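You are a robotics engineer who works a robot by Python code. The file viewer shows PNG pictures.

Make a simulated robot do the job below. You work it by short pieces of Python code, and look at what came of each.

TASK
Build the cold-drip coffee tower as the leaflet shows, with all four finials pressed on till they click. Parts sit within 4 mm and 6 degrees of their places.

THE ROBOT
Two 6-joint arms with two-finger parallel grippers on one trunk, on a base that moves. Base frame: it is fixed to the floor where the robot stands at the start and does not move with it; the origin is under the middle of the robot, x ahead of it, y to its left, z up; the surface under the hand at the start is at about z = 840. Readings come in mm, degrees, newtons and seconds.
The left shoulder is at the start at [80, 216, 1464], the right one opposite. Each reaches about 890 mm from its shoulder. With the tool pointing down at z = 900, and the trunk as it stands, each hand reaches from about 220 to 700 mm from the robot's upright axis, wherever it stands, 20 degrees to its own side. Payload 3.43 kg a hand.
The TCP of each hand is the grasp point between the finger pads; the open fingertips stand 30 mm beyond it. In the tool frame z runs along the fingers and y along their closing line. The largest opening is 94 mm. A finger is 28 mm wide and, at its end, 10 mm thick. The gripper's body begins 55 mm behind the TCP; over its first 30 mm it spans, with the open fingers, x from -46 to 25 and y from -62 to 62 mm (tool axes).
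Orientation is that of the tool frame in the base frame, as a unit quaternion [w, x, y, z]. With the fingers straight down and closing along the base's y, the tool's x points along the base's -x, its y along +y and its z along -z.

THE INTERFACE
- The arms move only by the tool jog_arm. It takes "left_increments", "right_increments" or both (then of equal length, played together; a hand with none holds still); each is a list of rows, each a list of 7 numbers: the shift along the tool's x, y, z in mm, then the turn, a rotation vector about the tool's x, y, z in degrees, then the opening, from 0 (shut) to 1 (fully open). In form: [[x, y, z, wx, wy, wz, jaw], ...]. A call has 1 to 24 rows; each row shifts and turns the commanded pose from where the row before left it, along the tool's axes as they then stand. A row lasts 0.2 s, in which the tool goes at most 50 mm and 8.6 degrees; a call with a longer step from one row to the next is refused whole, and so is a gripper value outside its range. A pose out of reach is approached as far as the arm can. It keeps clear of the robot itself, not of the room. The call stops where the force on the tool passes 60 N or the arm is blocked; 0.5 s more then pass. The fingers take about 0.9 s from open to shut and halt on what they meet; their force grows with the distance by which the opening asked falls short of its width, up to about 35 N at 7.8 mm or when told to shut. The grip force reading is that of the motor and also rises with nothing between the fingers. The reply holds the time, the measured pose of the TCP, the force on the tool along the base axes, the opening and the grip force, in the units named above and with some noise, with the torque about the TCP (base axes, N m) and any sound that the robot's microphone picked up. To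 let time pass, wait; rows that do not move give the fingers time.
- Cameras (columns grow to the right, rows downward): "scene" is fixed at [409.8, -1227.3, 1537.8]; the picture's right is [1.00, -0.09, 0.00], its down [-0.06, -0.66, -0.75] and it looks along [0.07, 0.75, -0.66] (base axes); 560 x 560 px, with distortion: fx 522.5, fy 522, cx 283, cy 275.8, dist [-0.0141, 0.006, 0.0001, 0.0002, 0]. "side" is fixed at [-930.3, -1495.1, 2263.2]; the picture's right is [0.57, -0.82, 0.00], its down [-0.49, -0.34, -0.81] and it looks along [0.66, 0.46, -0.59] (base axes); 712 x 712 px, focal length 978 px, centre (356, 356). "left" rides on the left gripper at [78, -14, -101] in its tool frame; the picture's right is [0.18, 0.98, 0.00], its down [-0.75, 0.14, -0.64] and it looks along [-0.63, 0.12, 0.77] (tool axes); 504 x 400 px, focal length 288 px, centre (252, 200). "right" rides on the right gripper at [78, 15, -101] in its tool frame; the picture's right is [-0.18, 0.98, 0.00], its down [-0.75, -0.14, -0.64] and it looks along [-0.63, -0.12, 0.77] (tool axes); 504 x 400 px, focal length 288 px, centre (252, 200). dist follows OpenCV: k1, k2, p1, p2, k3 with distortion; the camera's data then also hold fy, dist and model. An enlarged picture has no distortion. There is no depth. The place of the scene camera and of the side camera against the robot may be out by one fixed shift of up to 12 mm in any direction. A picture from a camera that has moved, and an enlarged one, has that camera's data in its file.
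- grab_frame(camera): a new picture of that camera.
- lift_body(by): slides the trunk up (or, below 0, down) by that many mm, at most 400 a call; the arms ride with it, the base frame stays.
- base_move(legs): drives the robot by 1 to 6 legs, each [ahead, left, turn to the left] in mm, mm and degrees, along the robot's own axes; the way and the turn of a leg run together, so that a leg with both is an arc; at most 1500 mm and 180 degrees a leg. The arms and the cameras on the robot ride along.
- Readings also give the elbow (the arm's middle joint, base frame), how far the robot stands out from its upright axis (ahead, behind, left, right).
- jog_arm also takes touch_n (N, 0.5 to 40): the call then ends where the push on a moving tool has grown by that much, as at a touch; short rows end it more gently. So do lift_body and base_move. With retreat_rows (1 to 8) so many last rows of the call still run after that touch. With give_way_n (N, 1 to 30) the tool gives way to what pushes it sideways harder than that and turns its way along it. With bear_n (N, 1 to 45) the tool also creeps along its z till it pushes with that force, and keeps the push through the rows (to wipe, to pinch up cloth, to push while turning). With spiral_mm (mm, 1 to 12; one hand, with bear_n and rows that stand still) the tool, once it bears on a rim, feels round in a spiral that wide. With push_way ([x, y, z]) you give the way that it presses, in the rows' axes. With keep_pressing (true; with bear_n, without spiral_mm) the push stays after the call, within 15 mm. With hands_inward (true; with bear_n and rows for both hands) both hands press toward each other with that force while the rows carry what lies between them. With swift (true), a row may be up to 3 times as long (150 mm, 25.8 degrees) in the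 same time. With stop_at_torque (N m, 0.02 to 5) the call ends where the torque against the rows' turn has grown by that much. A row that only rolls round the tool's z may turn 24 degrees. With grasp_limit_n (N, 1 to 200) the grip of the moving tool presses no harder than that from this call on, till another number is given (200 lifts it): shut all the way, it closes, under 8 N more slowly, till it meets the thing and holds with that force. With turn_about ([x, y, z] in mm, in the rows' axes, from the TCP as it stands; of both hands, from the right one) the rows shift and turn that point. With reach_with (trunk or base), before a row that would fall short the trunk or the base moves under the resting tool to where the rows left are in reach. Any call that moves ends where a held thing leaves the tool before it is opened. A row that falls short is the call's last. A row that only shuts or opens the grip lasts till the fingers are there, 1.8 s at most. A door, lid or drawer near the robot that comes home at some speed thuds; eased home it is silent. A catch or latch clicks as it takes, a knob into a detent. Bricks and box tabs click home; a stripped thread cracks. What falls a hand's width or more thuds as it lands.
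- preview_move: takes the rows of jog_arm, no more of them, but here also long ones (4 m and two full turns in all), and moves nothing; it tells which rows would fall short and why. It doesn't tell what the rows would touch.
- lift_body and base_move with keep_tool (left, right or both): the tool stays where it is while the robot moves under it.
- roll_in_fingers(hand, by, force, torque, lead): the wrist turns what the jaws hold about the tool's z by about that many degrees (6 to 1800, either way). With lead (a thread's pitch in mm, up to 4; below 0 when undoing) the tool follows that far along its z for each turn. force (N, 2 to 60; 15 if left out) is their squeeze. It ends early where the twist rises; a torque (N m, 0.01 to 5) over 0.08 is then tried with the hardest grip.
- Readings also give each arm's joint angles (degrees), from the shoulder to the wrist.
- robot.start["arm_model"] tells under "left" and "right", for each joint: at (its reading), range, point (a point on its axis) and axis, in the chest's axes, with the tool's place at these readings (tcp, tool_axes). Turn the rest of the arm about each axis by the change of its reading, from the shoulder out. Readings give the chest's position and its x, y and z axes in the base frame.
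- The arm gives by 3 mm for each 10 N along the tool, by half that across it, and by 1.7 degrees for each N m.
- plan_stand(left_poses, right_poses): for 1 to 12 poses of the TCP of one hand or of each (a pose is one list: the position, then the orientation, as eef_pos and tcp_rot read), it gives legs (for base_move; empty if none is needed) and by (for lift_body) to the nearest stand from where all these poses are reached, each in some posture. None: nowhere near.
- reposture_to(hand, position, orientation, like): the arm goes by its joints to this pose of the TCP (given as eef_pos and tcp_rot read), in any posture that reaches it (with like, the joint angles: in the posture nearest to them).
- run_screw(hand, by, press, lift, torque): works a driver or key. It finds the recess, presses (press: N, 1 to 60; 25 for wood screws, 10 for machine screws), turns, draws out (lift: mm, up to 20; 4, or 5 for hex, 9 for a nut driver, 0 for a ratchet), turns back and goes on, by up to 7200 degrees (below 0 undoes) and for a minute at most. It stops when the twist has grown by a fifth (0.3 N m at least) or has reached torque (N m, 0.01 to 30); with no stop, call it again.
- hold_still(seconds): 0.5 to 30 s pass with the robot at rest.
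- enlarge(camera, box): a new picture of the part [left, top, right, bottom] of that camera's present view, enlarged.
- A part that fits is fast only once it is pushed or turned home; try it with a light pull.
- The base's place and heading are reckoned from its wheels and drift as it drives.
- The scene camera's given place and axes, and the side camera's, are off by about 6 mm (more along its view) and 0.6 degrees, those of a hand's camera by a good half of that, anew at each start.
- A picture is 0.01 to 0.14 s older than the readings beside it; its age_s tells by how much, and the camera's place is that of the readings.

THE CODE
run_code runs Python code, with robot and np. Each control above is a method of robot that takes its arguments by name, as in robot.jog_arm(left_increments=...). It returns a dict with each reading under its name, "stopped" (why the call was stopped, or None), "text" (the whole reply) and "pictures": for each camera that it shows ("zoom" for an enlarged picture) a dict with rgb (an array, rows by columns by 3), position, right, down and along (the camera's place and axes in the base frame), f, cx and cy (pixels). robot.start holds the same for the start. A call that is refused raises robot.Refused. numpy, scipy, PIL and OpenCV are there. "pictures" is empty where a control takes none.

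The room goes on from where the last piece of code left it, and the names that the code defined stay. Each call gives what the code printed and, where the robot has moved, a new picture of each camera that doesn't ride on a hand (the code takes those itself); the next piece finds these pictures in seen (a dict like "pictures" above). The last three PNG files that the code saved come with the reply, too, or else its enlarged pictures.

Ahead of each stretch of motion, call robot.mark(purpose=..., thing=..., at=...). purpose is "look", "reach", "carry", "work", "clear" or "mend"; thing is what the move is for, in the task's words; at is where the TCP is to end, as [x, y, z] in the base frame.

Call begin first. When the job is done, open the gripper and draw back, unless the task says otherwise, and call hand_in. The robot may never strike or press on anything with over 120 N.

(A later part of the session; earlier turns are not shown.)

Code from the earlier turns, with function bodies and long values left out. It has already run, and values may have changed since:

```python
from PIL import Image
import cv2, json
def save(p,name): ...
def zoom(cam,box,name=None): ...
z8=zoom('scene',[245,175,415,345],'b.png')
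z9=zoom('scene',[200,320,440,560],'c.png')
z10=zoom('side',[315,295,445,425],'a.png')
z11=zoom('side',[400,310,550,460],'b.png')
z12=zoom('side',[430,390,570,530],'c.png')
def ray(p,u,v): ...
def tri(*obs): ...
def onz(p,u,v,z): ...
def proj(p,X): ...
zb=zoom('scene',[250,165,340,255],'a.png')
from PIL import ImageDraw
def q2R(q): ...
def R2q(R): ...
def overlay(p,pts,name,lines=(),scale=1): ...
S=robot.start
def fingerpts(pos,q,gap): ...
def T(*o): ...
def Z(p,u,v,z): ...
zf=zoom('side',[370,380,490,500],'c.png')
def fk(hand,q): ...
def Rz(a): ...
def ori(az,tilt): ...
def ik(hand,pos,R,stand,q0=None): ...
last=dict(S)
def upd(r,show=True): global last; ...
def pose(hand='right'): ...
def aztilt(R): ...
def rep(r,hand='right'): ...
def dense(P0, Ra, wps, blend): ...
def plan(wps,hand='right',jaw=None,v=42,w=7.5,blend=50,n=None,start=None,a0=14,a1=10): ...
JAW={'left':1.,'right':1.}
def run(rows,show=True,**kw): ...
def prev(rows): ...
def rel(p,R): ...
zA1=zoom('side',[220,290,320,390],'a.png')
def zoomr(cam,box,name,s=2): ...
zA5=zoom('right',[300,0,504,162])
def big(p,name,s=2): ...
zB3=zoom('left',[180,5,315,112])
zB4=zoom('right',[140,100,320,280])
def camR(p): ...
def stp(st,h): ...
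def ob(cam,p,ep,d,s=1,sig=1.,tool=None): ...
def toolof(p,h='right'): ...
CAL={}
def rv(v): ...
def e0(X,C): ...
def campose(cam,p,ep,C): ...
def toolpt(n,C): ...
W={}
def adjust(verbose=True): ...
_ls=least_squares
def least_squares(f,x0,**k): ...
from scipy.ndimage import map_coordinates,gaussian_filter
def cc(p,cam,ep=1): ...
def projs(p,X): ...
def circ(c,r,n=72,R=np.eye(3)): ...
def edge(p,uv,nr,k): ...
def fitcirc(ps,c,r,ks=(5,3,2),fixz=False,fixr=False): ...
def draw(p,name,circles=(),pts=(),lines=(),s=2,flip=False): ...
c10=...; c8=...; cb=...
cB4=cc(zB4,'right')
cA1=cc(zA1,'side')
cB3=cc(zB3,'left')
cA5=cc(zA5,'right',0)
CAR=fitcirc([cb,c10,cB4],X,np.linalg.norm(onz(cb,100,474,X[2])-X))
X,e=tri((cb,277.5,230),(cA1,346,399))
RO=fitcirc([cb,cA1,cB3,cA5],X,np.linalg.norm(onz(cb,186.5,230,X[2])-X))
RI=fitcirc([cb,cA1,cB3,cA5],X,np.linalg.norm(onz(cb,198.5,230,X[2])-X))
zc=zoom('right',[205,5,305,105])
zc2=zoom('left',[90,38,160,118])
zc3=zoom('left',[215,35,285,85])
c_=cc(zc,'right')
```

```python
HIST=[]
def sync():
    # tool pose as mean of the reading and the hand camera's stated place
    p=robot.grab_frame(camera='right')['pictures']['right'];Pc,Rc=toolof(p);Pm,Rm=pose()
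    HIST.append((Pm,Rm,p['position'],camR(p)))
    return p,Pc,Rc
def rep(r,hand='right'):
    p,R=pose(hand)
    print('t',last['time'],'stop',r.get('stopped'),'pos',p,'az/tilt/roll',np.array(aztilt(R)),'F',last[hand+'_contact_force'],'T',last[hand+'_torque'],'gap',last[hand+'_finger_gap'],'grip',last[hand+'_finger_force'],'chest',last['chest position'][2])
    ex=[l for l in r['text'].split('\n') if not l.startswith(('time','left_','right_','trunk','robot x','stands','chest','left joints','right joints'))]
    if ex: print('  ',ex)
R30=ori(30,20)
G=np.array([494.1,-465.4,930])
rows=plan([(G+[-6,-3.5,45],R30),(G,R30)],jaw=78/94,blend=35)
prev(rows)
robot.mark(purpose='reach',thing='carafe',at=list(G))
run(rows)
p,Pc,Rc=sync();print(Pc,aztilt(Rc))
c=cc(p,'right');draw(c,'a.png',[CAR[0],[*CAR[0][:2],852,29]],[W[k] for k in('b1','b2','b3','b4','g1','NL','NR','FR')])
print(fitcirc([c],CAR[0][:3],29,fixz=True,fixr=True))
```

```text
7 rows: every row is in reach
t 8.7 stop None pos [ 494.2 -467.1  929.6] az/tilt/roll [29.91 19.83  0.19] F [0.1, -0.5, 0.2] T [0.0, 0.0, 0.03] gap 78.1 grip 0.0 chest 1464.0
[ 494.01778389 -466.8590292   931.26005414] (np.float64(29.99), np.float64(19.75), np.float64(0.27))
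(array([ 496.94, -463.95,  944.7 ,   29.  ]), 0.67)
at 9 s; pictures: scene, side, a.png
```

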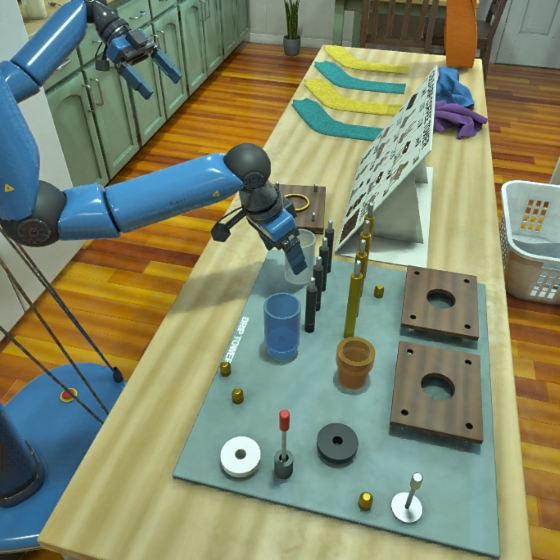

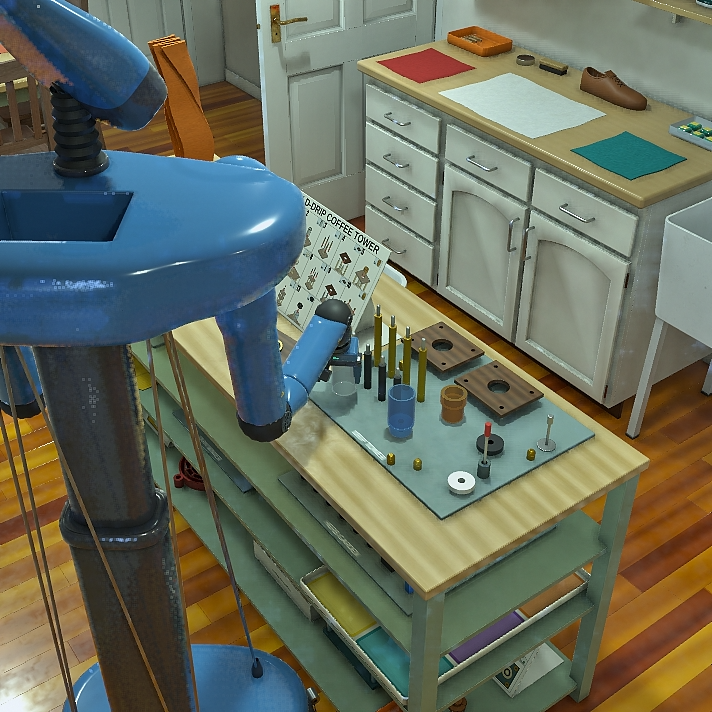

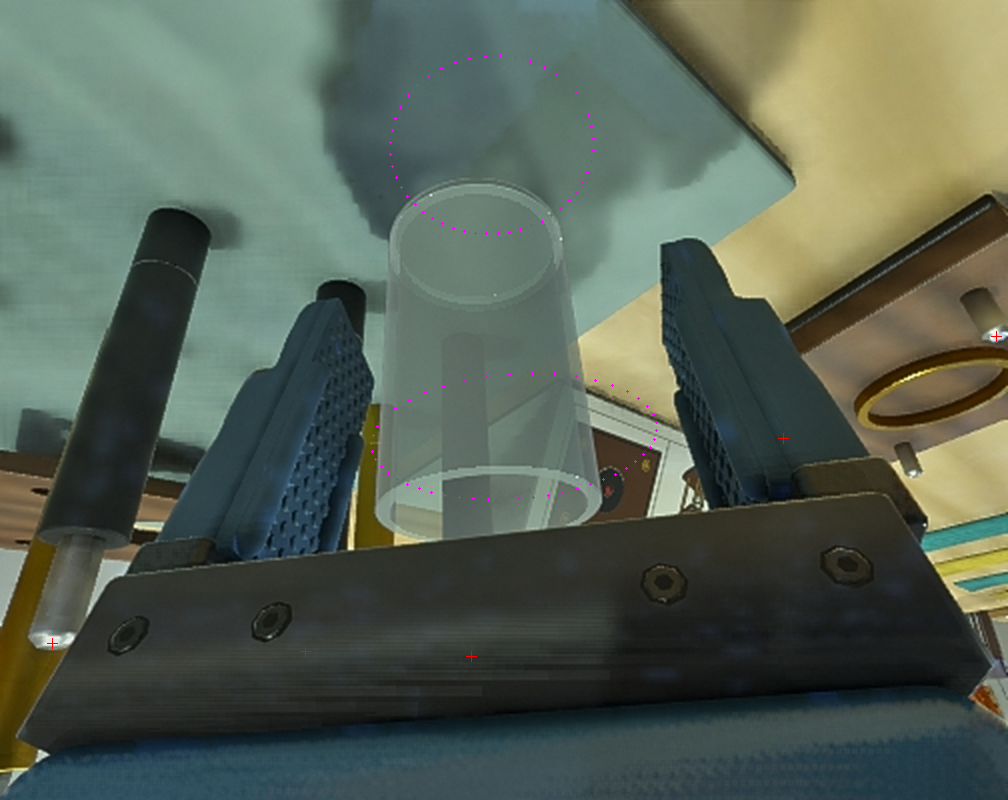

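```python
q1=zoom('scene',[240,200,340,300]); draw(cc(q1,'scene'),'a.png',[CAR[0],[*CAR[0][:2],852,29]],[Pc,W['b1'],W['b2'],W['b3']])
q2=zoom('left',[70,30,200,140]); draw(cc(q2,'left'),'b.png',[CAR[0],[*CAR[0][:2],852,29]],[Pc,W['b1'],W['b2'],W['b3']],flip=True)
q3=zoom('side',[300,320,400,420]); draw(cc(q3,'side'),'c.png',[CAR[0],[*CAR[0][:2],852,29]],[Pc],s=1)
print(np.array(rows))
```

```text
[[-2.074  0.151  6.12  -0.04  -0.003 -0.122  0.83 ]
 [-5.783  0.396 17.062 -0.112 -0.008 -0.339  0.83 ]
 [-9.084  0.528 28.071 -0.184 -0.013 -0.557  0.83 ]
 [-3.963  0.251 29.158 -0.151 -0.01  -0.458  0.83 ]
 [ 1.341  0.05  21.159  0.     0.     0.     0.83 ]
 [ 2.342  0.011 12.742  0.     0.     0.     0.83 ]
 [ 0.917  0.003  4.618  0.     0.     0.     0.83 ]]
at 9 s; pictures: a.png, b.png, c.png
```

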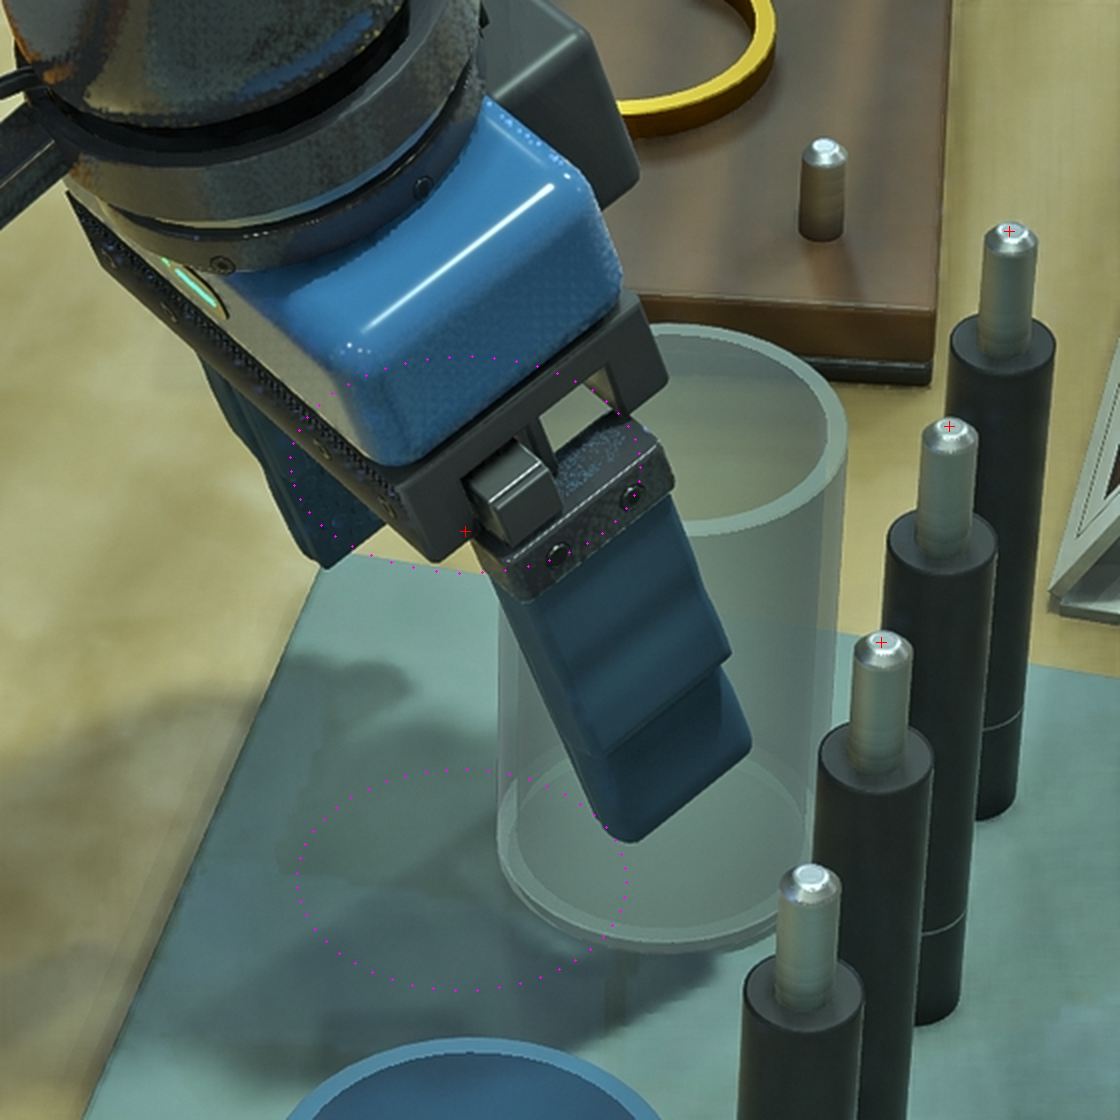

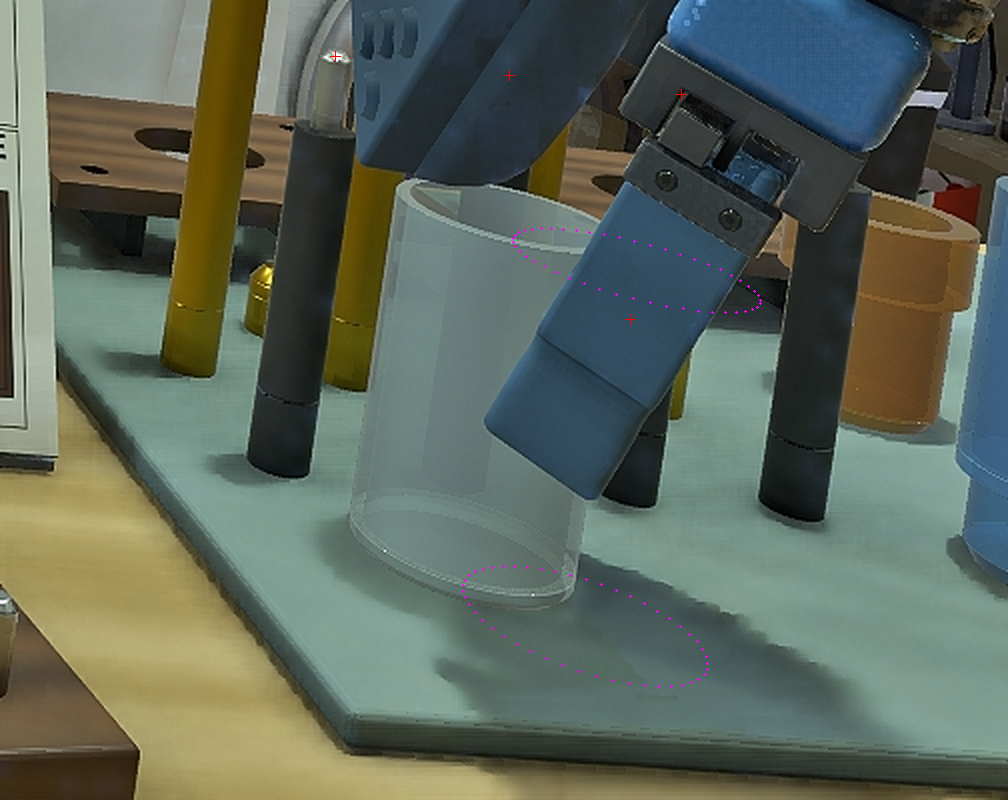

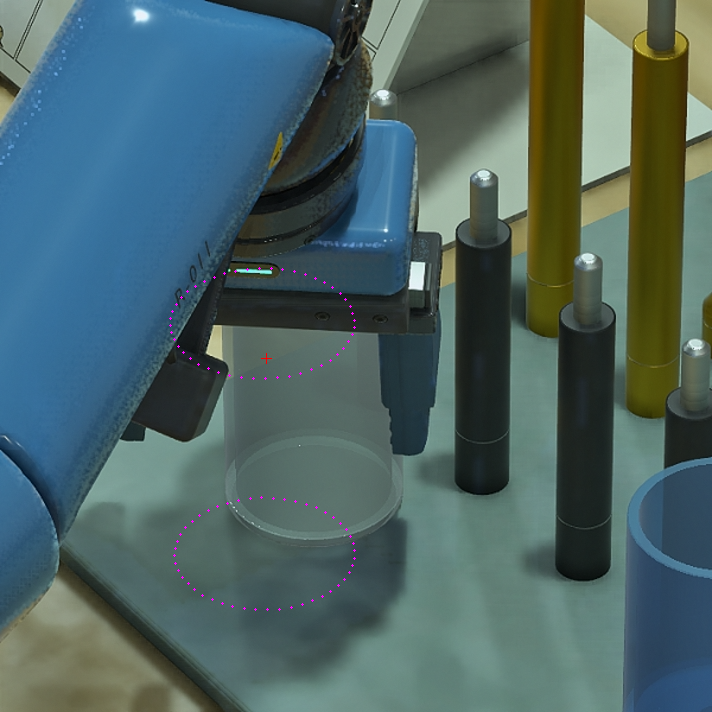

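```python
k1,k2,k3=cc(q1,'scene'),cc(q2,'left'),cc(q3,'side')
X=onz(c,244,253,944.7);print(X)
CAR2=fitcirc([c,k1],X,29,ks=(6,4,2),fixz=True,fixr=True);print(CAR2)
print(fitcirc([c,k1,k2,k3],[*CAR2[0][:2],852.5],29,fixr=True))
draw(k1,'a.png',[CAR2[0],[*CAR2[0][:2],852.5,29]],s=1);draw(c,'b.png',[CAR2[0],[*CAR2[0][:2],852.5,29]])
d=cv2.absdiff(cv2.GaussianBlur(seen['scene']['rgb'],(3,3),0),cv2.GaussianBlur(S['pictures']['scene']['rgb'],(3,3),0));Image.fromarray(np.clip(d*3.,0,255).astype('uint8')).save('c.png')
```

```text
[ 527.  -460.4  944.7]
(array([ 529.71, -458.8 ,  944.7 ,   29.  ]), 0.5)
(array([ 528.9 , -459.11,  853.77,   27.87]), 0.77)
at 9 s; pictures: a.png, b.png, c.png
```

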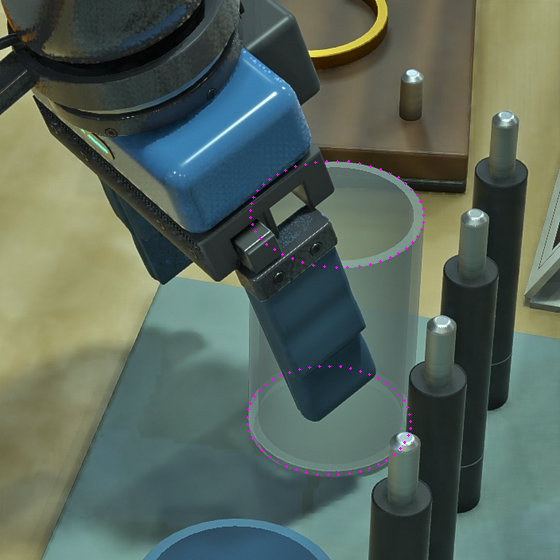

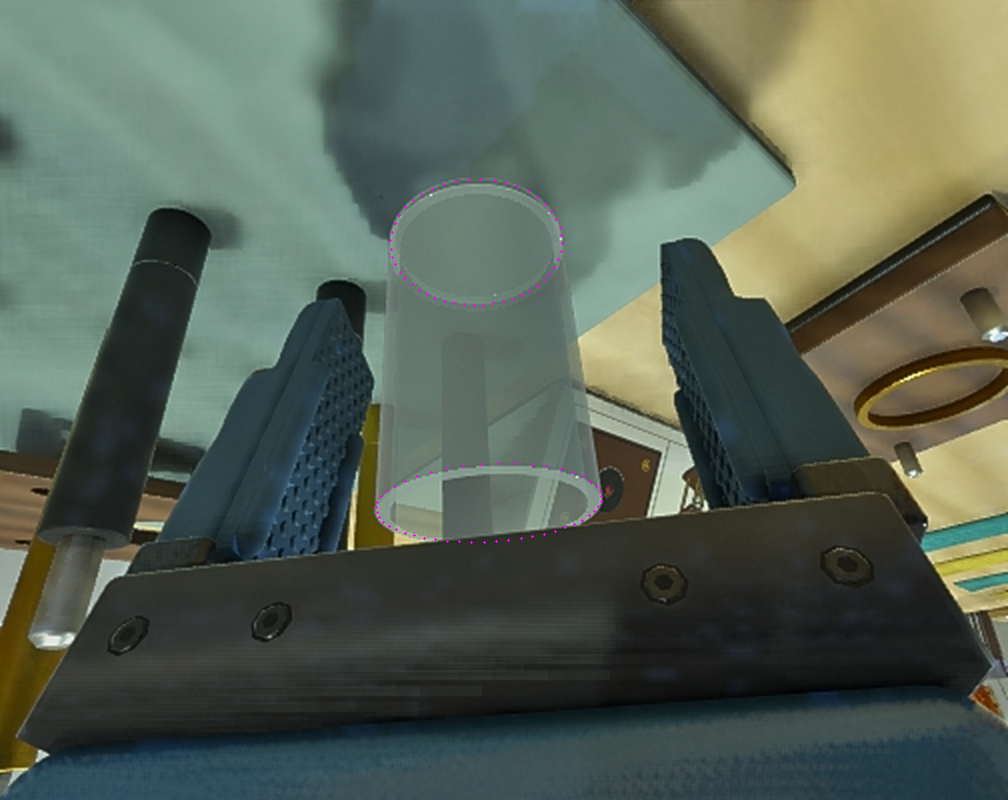

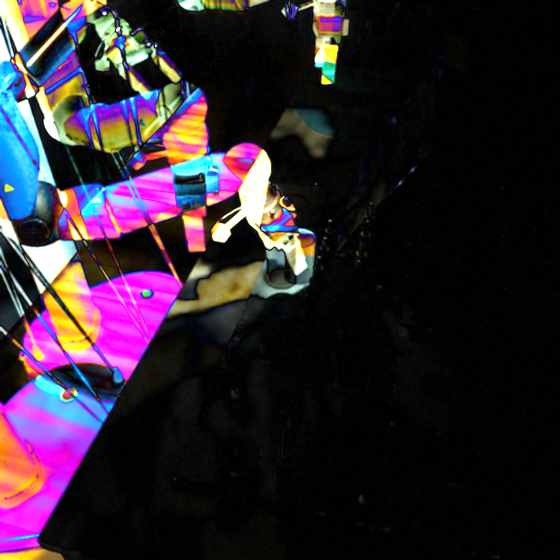

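```python
G=np.array([529.5,-458.8,930]);Rg=ori(-14,20)
rows=plan([(G,Rg)],jaw=.92,w=6)
prev(rows)
robot.mark(purpose='mend',thing='carafe',at=list(G))
run(rows)
p,Pc,Rc=sync();print(Pc,np.array(aztilt(Rc)))
c=cc(p,'right');f=fitcirc([c],CAR2[0][:3],29,fixz=True,fixr=True);print(f)
draw(c,'a.png',[CAR2[0],[*CAR2[0][:2],852.5,29]],[W[k] for k in('b1','b2','b3','b4','g1','NL','NR','FR')])
```

```text
11 rows: every row is in reach
t 11.2 stop None pos [ 530.5 -457.8  929.5] az/tilt/roll [-13.91  20.21  -0.09] F [-0.4, 0.5, -1.0] T [0.02, -0.01, 0.01] gap 86.2 grip 0.1 chest 1464.0
[ 530.05712119 -458.07719746  931.09451916] [-13.9   20.05  -0.  ]
(array([ 530.64, -460.73,  944.7 ,   29.  ]), 0.68)
at 11 s; pictures: scene, side, a.png
```

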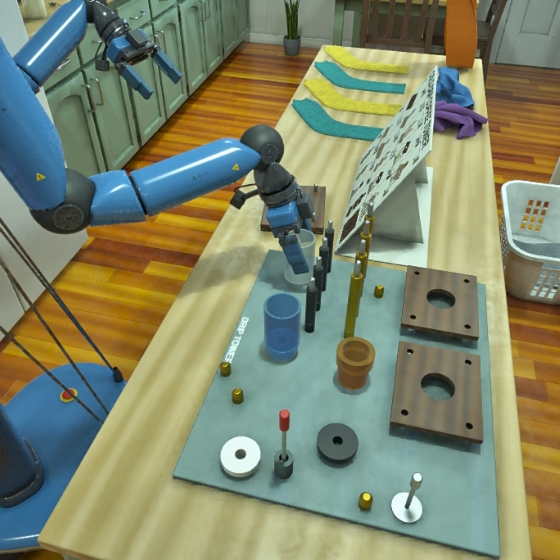

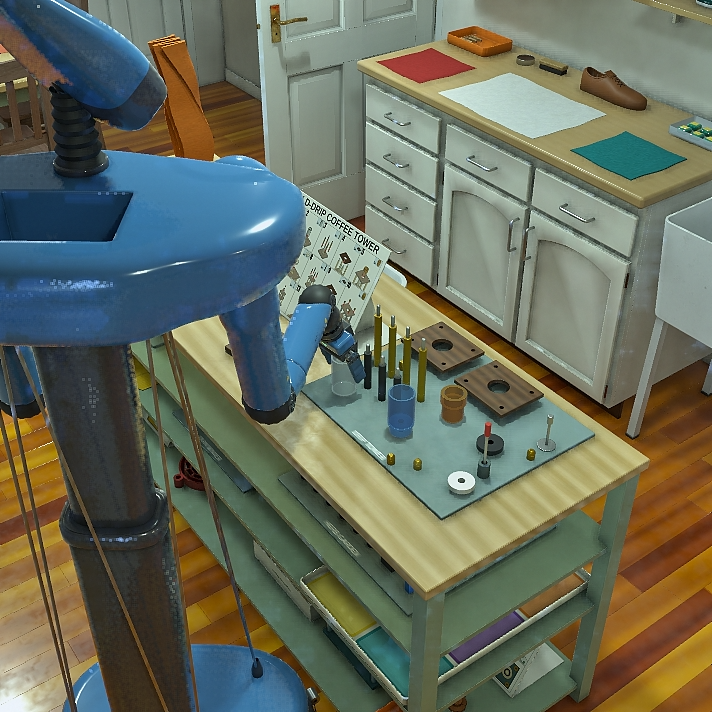

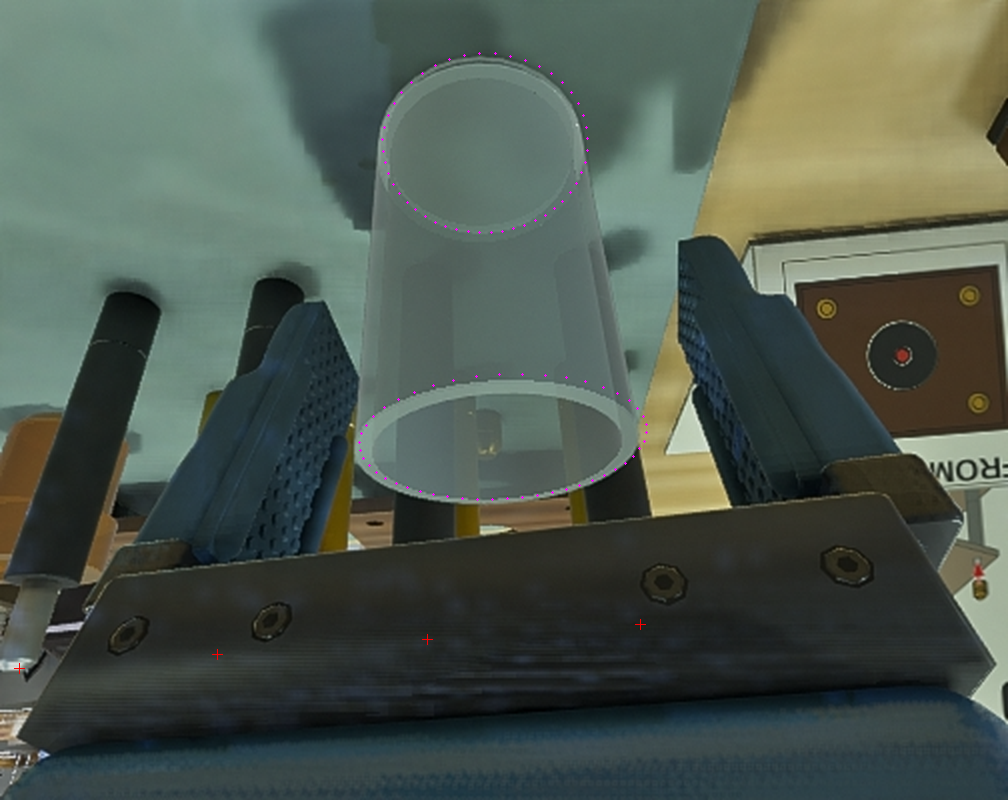

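```python
def grip(limit=200,jaw=0.):
    return run([[0,0,0,0,0,0,jaw]],grasp_limit_n=limit)
robot.mark(purpose='reach',thing='carafe',at=list(G))
grip(22)
TC=np.array([547.9,-221.1,0])
P0,R_=pose()
tgt=np.array([TC[0],TC[1],930+10+13.]);Rp=ori(15,20)
rows=plan([(P0+[-8,4,50],None),(tgt+[0,0,30],Rp),(tgt,Rp)],jaw=0,blend=[40,40])
prev(rows)
if 54<last['right_finger_gap']<60:
    robot.mark(purpose='carry',thing='carafe',at=[TC[0],TC[1],940])
    run(rows)
    p,Pc,Rc=sync();print(Pc,np.array(aztilt(Rc)))
def look(cam,X,size):
    # enlarged, corrected picture round the point X, 'size' mm wide
    if cam in('scene','side'): base=S['pictures'][cam]
    else: base=robot.grab_frame(camera=cam)['pictures'][cam]
    k=cc(base,cam);u,v=projs(k,X);h=size/2*k['f']/((np.array(X)-k['position'])@k['along']);H,Wd=base['rgb'].shape[:2];hv=h*H/Wd
    h=min(h,Wd/2);hv=min(hv,H/2);u=np.clip(u,h,Wd-h);v=np.clip(v,hv,H-hv)
    raw=zoom(cam,[int(round(u-h)),int(round(v-hv)),int(round(u+h)),int(round(v+hv))]);o=cc(raw,cam);o['raw']=raw;return o
X=[TC[0],TC[1],900]
ks,kl,kr=look('scene',X,200),look('left',X,200),look('right',[TC[0],TC[1],875],130)
cs=[[TC[0],TC[1],876,29],[TC[0],TC[1],967.7,29],RO[0]]
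draw(ks,'a.png',cs);draw(kl,'b.png',cs,flip=True);draw(kr,'c.png',cs,flip=True)
```

```text
t 12.8 stop None pos [ 530.8 -458.5  929.4] az/tilt/roll [-13.93  20.22  -0.2 ] F [0.2, -0.5, 0.5] T [-0.01, 0.02, 0.0] gap 58.9 grip 19.7 chest 1464.0
11 rows: every row is in reach
t 15.4 stop None pos [ 549.2 -220.8  953.5] az/tilt/roll [15.21 20.36  0.19] F [-0.2, 0.5, -0.8] T [-0.01, 0.01, -0.03] gap 58.9 grip 19.0 chest 1464.0
[ 549.10903932 -220.81809978  954.28556332] [15.31 20.22  0.17]
at 15 s; pictures: scene, side, a.png, b.png, c.png
```

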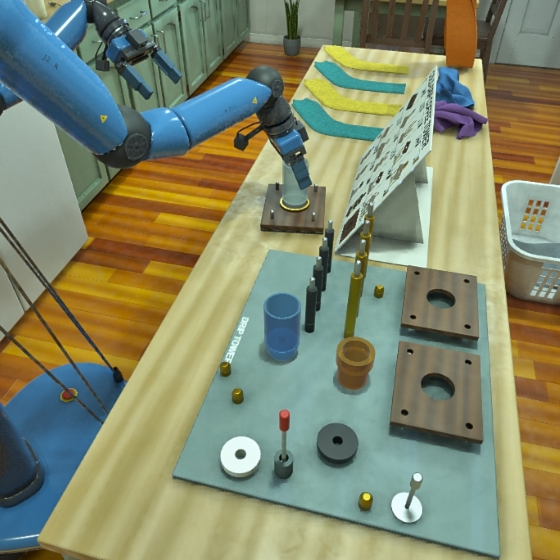

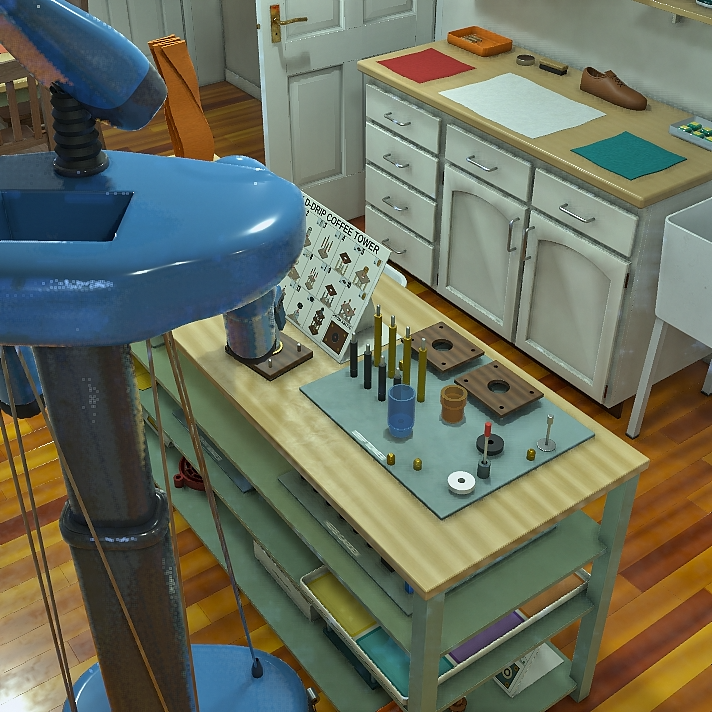

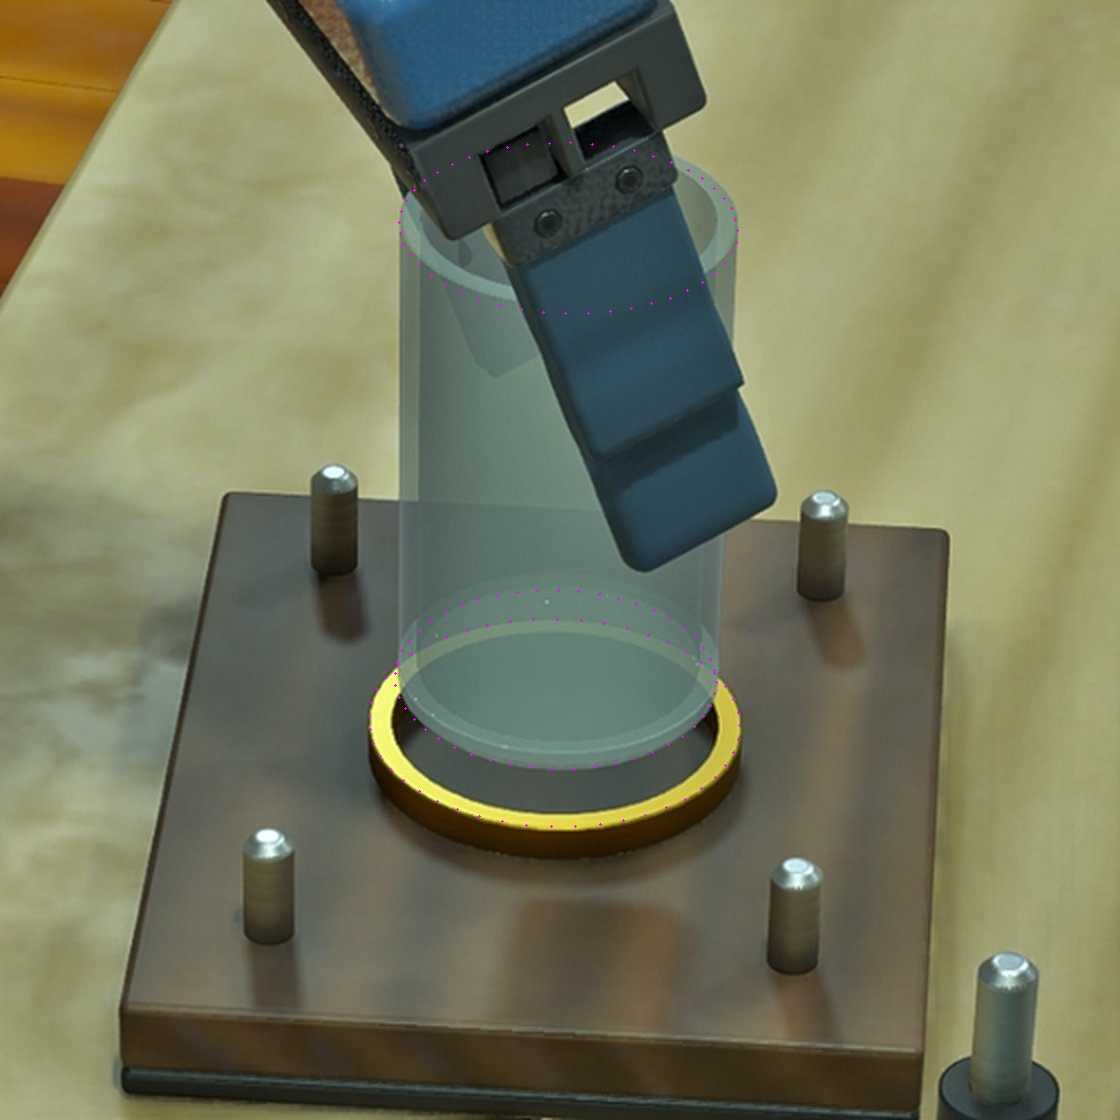

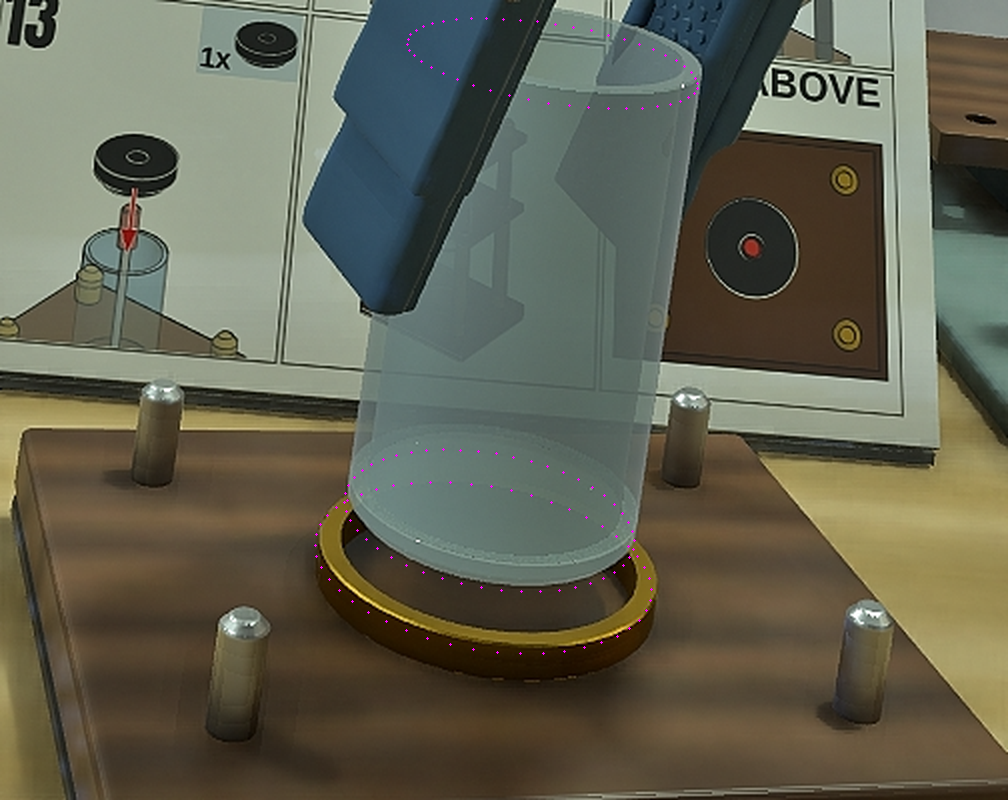

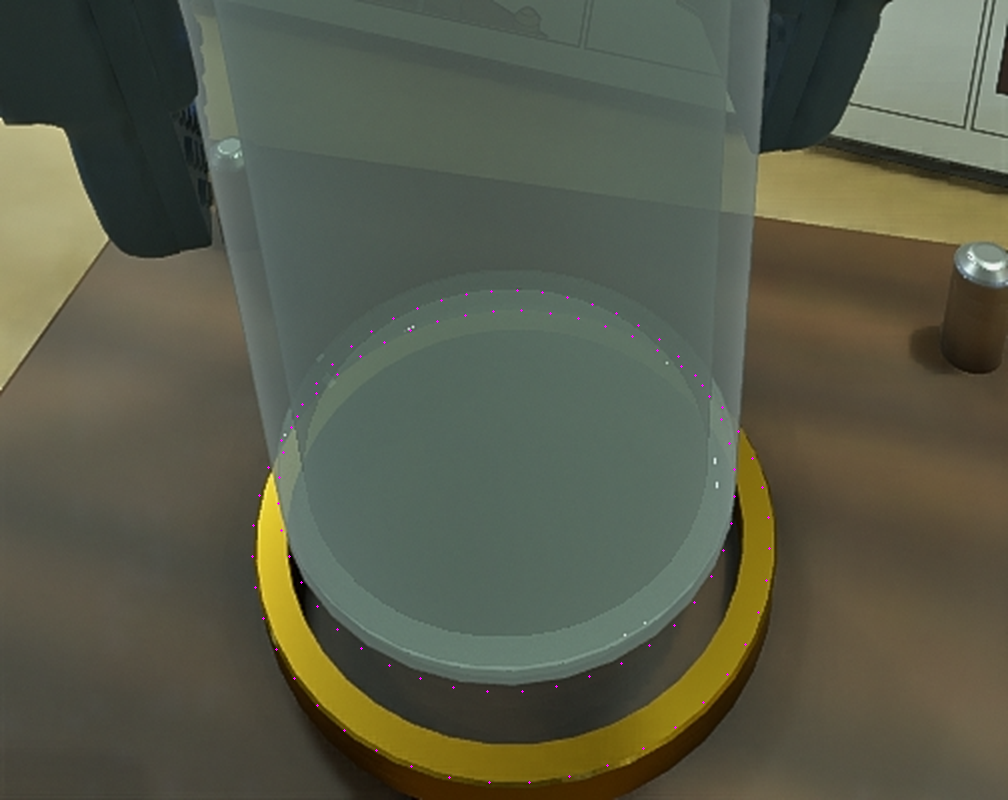

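```python
def shift(d,n=None,jaw=None,R=None,step=5,**kw):
    P,Ra=pose();d=np.array(d,float);n=n or max(1,int(np.ceil(np.linalg.norm(d)/step)))
    j=JAW['right'] if jaw is None else jaw
    return [[*map(float,(Ra.T@d/n).round(3)),0,0,0,j] for _ in range(n)]
robot.mark(purpose='carry',thing='carafe',at=[TC[0],TC[1],939])
r=run(shift([-.4,0,-18],step=4),touch_n=4)
print(r['text'])
ks,kl=look('scene',X,200),look('left',X,200)
cs=[[TC[0],TC[1],954.7,29],RO[0]]
draw(ks,'a.png',cs,s=1);draw(kl,'b.png',cs,flip=True)
```

```text
t 17.1 stop stopped in row 5 (right hand): the force on the tool changed by as much as was asked; the commanded pose now lies on the row's line, as far along as the tool got pos [ 545.2 -220.8  939.1] az/tilt/roll [15.28 20.32 -0.05] F [0.5, 0.1, -0.3] T [-0.09, -0.04, 0.03] gap 58.9 grip 20.0 chest 1463.6
   ["stopped in row 5 (right hand): the force on the tool changed by as much as was asked; the commanded pose now lies on the row's line, as far along as the tool got"]
time: 17.1
left_eef_pos: [249.3, -32.0, 1092.6]
left_tcp_rot: [0.403, 0.262, 0.869, -0.122]
left_contact_force: [-0.2, -0.8, -0.4]
left_torque: [0.02, 0.02, 0.04]
left_finger_gap: 94.0
left_finger_force: 0.0
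left_joint angles: [12.1, 7.0, 0.0, 110.9, 49.6, -99.9, -61.7]
left_elbow: [-89.7, -157.6, 1107.9]
right_eef_pos: [545.2, -220.8, 939.1]
right_tcp_rot: [0.175, -0.131, 0.976, 0.023]
right_contact_force: [0.5, 0.1, -0.3]
right_torque: [-0.09, -0.04, 0.03]
right_finger_gap: 58.9
right_finger_force: 20.0
right_joint angles: [-7.6, 26.5, 0.0, 66.0, -9.1, -74.2, 26.7]
right_elbow: [234.9, -448.5, 1156.3]
right joints allow a turn about the tool's z of: [140.0, -200.0]
trunk travel left (down, up): [-795.0, 45.0]
robot x, y, heading: [-92.7, -442.1, 33.5]
stands out: [691.0, 387.0, 370.0, 357.0]
chest position: [-93.8, -439.3, 1463.6]
chest axes: [[0.8352, 0.5499, -0.0006], [-0.5499, 0.8352, 0.0002], [0.0006, 0.0001, 1.0]]
stopped in row 5 (right hand): the force on the tool changed by as much as was asked; the commanded pose now lies on the row's line, as far along as the tool got
at 17 s; pictures: scene, side, a.png, b.png
```

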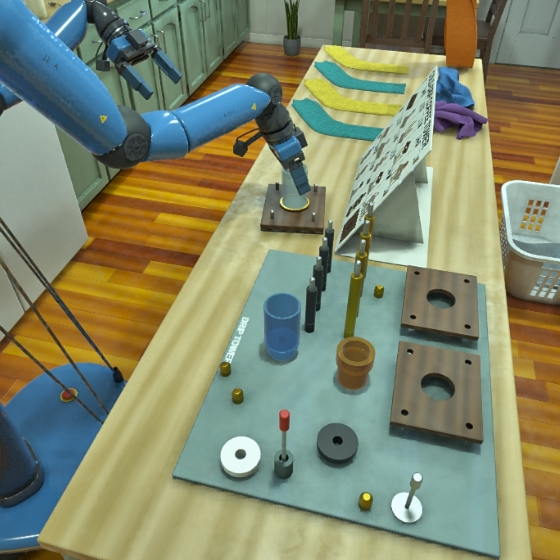

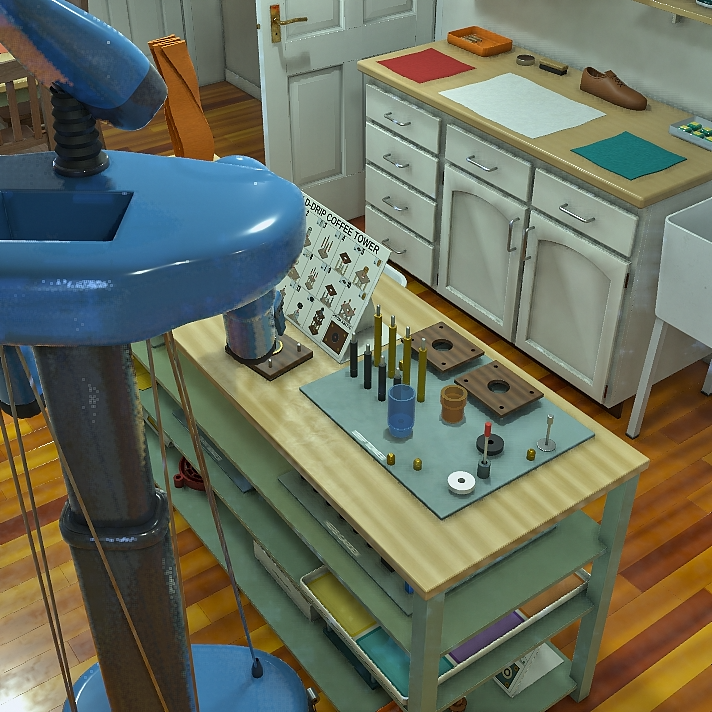

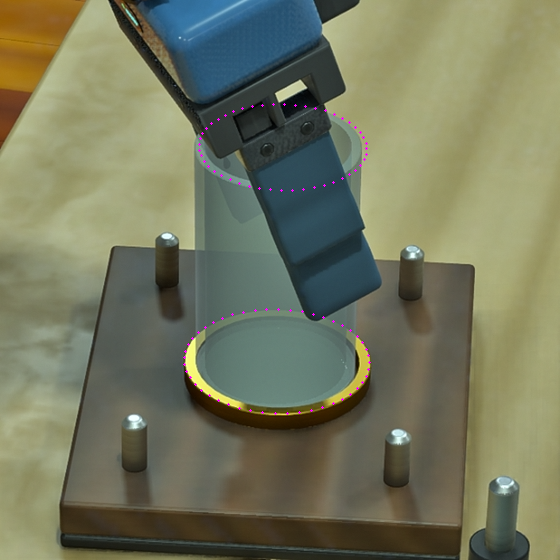

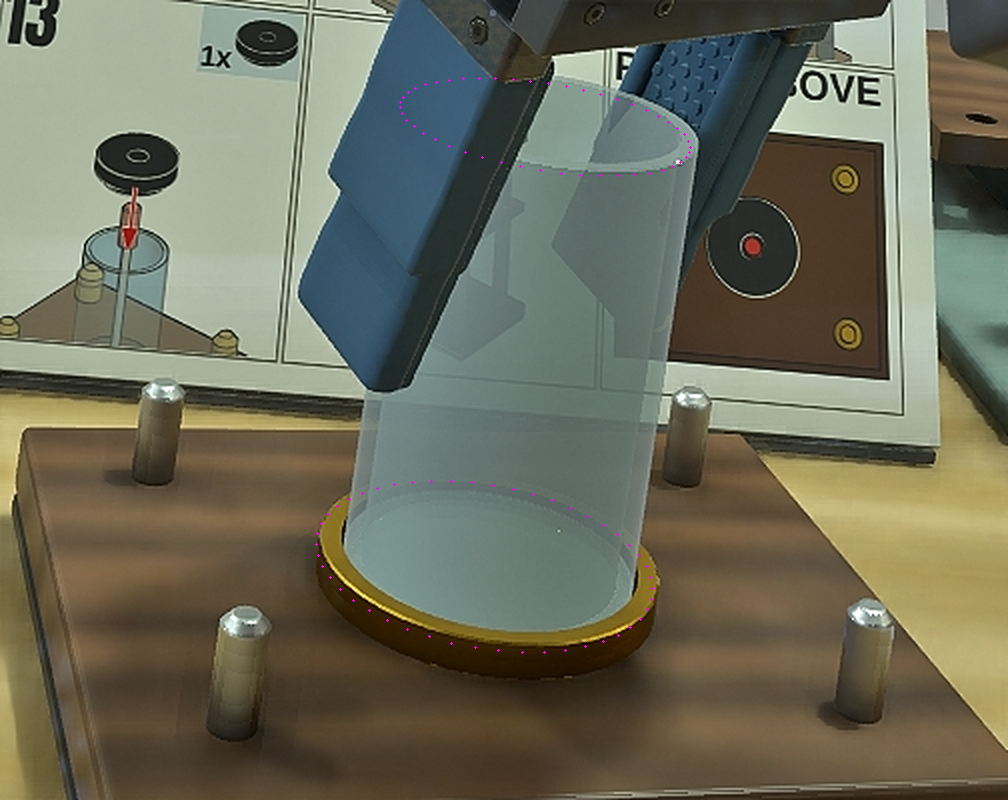

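```python
def strip(p,c,zs,ss,axis=(0,0)):
    v=np.array(c[:2])-p['position'][:2];e=np.array([v[1],-v[0],0])/np.linalg.norm(v)   # to the viewer's right
    X=np.array([c[0],c[1],0])+ss[None,:,None]*e+zs[:,None,None]*np.array([0,0,1.])
    uv=projs(p,X)
    return np.stack([map_coordinates(p['rgb'][...,i].astype(float),[uv[...,1]-.5,uv[...,0]-.5],order=1,mode='nearest') for i in range(3)],-1),e[:2]
def lat(p,c,r,z0,z1,k=5,dr=.8):
    ss=np.arange(-r-k-2,r+k+2.001,.05);I,e=strip(p,c,np.linspace(z0,z1,25),ss)
    D=np.linalg.norm(np.array([c[0],c[1],(z0+z1)/2])-p['position']);px=D/p['f']/.05
    I=gaussian_filter(I,(0,max(1,px*.6),0));g=np.linalg.norm(np.median(np.gradient(I,axis=1),0),axis=1);g=np.sqrt(g)
    best=max((np.interp(s0-rr,ss,g)+np.interp(s0+rr,ss,g),s0,rr) for s0 in np.arange(-k,k+.01,.05) for rr in np.arange(r-dr,r+dr+.01,.1))
    return best[1],e,best[2]
def solve(ms):
    A=np.array([m[1] for m in ms]);b=np.array([m[0] for m in ms]);x=np.linalg.lstsq(A,b,rcond=None)[0]
    return x.round(2),(A@x-b).round(2)
def strips(ps,c,z0,z1,half,name,marks=(),res=.2):
    out=[]
    for p in ps:
        ss=np.arange(-half,half+.01,res);zs=np.arange(z1,z0-.01,-res);I,_=strip(p,c,zs,ss);I=np.clip(I,0,255).astype('uint8').copy()
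        for r,za,zb_ in marks:
            for s in(-r,r):
                j=int(round((s+half)/res));m=(zs>=za)&(zs<=zb_)&(np.arange(len(zs))%6<2);I[m,j]=(255,0,255)
        out+=[I,np.zeros((len(zs),6,3),'uint8')]
    Image.fromarray(np.concatenate(out,1)).save(name)
robot.mark(purpose='clear',thing='carafe',at=[545,-221,1000])
run([[0,0,0,0,0,0,.85]])
P0,R_=pose();G=np.array([*W['g1'][:2],992])
rows=plan([(P0+[0,0,110],None),(G+[0,0,90],R30),(G,R30)],jaw=[.85,.85,.47,.47],blend=[55,45])
# one jaw step, once clear of the carafe
for i,r_ in enumerate(rows): r_[6]=.85 if i<5 else .47
prev(rows)
robot.mark(purpose='reach',thing='brass post 1',at=list(G))
run(rows)
def chkpost(G,z0,z1,cams=('scene','right'),r=9,name='a.png',k=5):
    ps=[look(c_,[G[0],G[1],(z0+z1)/2+15],150) for c_ in cams]
    ms=[lat(p,G,r,z0,z1,k=k) for p in ps];print([(round(m[0],2),round(m[2],2)) for m in ms],'offset',solve(ms)[0])
    strips(ps,G,z0-30,z1+60,35,name,[(r,z0,z1)]);return solve(ms)[0]
chkpost(G,915,945)
p,Pc,Rc=sync();print(Pc,np.array(aztilt(Rc)));big(p,'b.png')
```

```text
t 18.1 stop None pos [ 545.4 -221.4  939.7] az/tilt/roll [15.3  20.34  0.06] F [0.4, -0.5, -0.5] T [-0.01, 0.0, -0.04] gap 79.9 grip 0.0 chest 1463.4
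14 rows: every row is in reach
t 21.4 stop None pos [ 652.7 -470.8  991.2] az/tilt/roll [29.95 19.89  0.4 ] F [0.0, -0.6, 0.2] T [-0.03, 0.0, 0.03] gap 43.8 grip 0.1 chest 1463.4
[(np.float64(-0.2), np.float64(9.8)), (np.float64(0.2), np.float64(9.0))] offset [-0.31 -0.34]
[ 651.67796716 -469.90314308  990.52181082] [29.84 19.81  0.46]
at 21 s; pictures: scene, side, a.png, b.png
```

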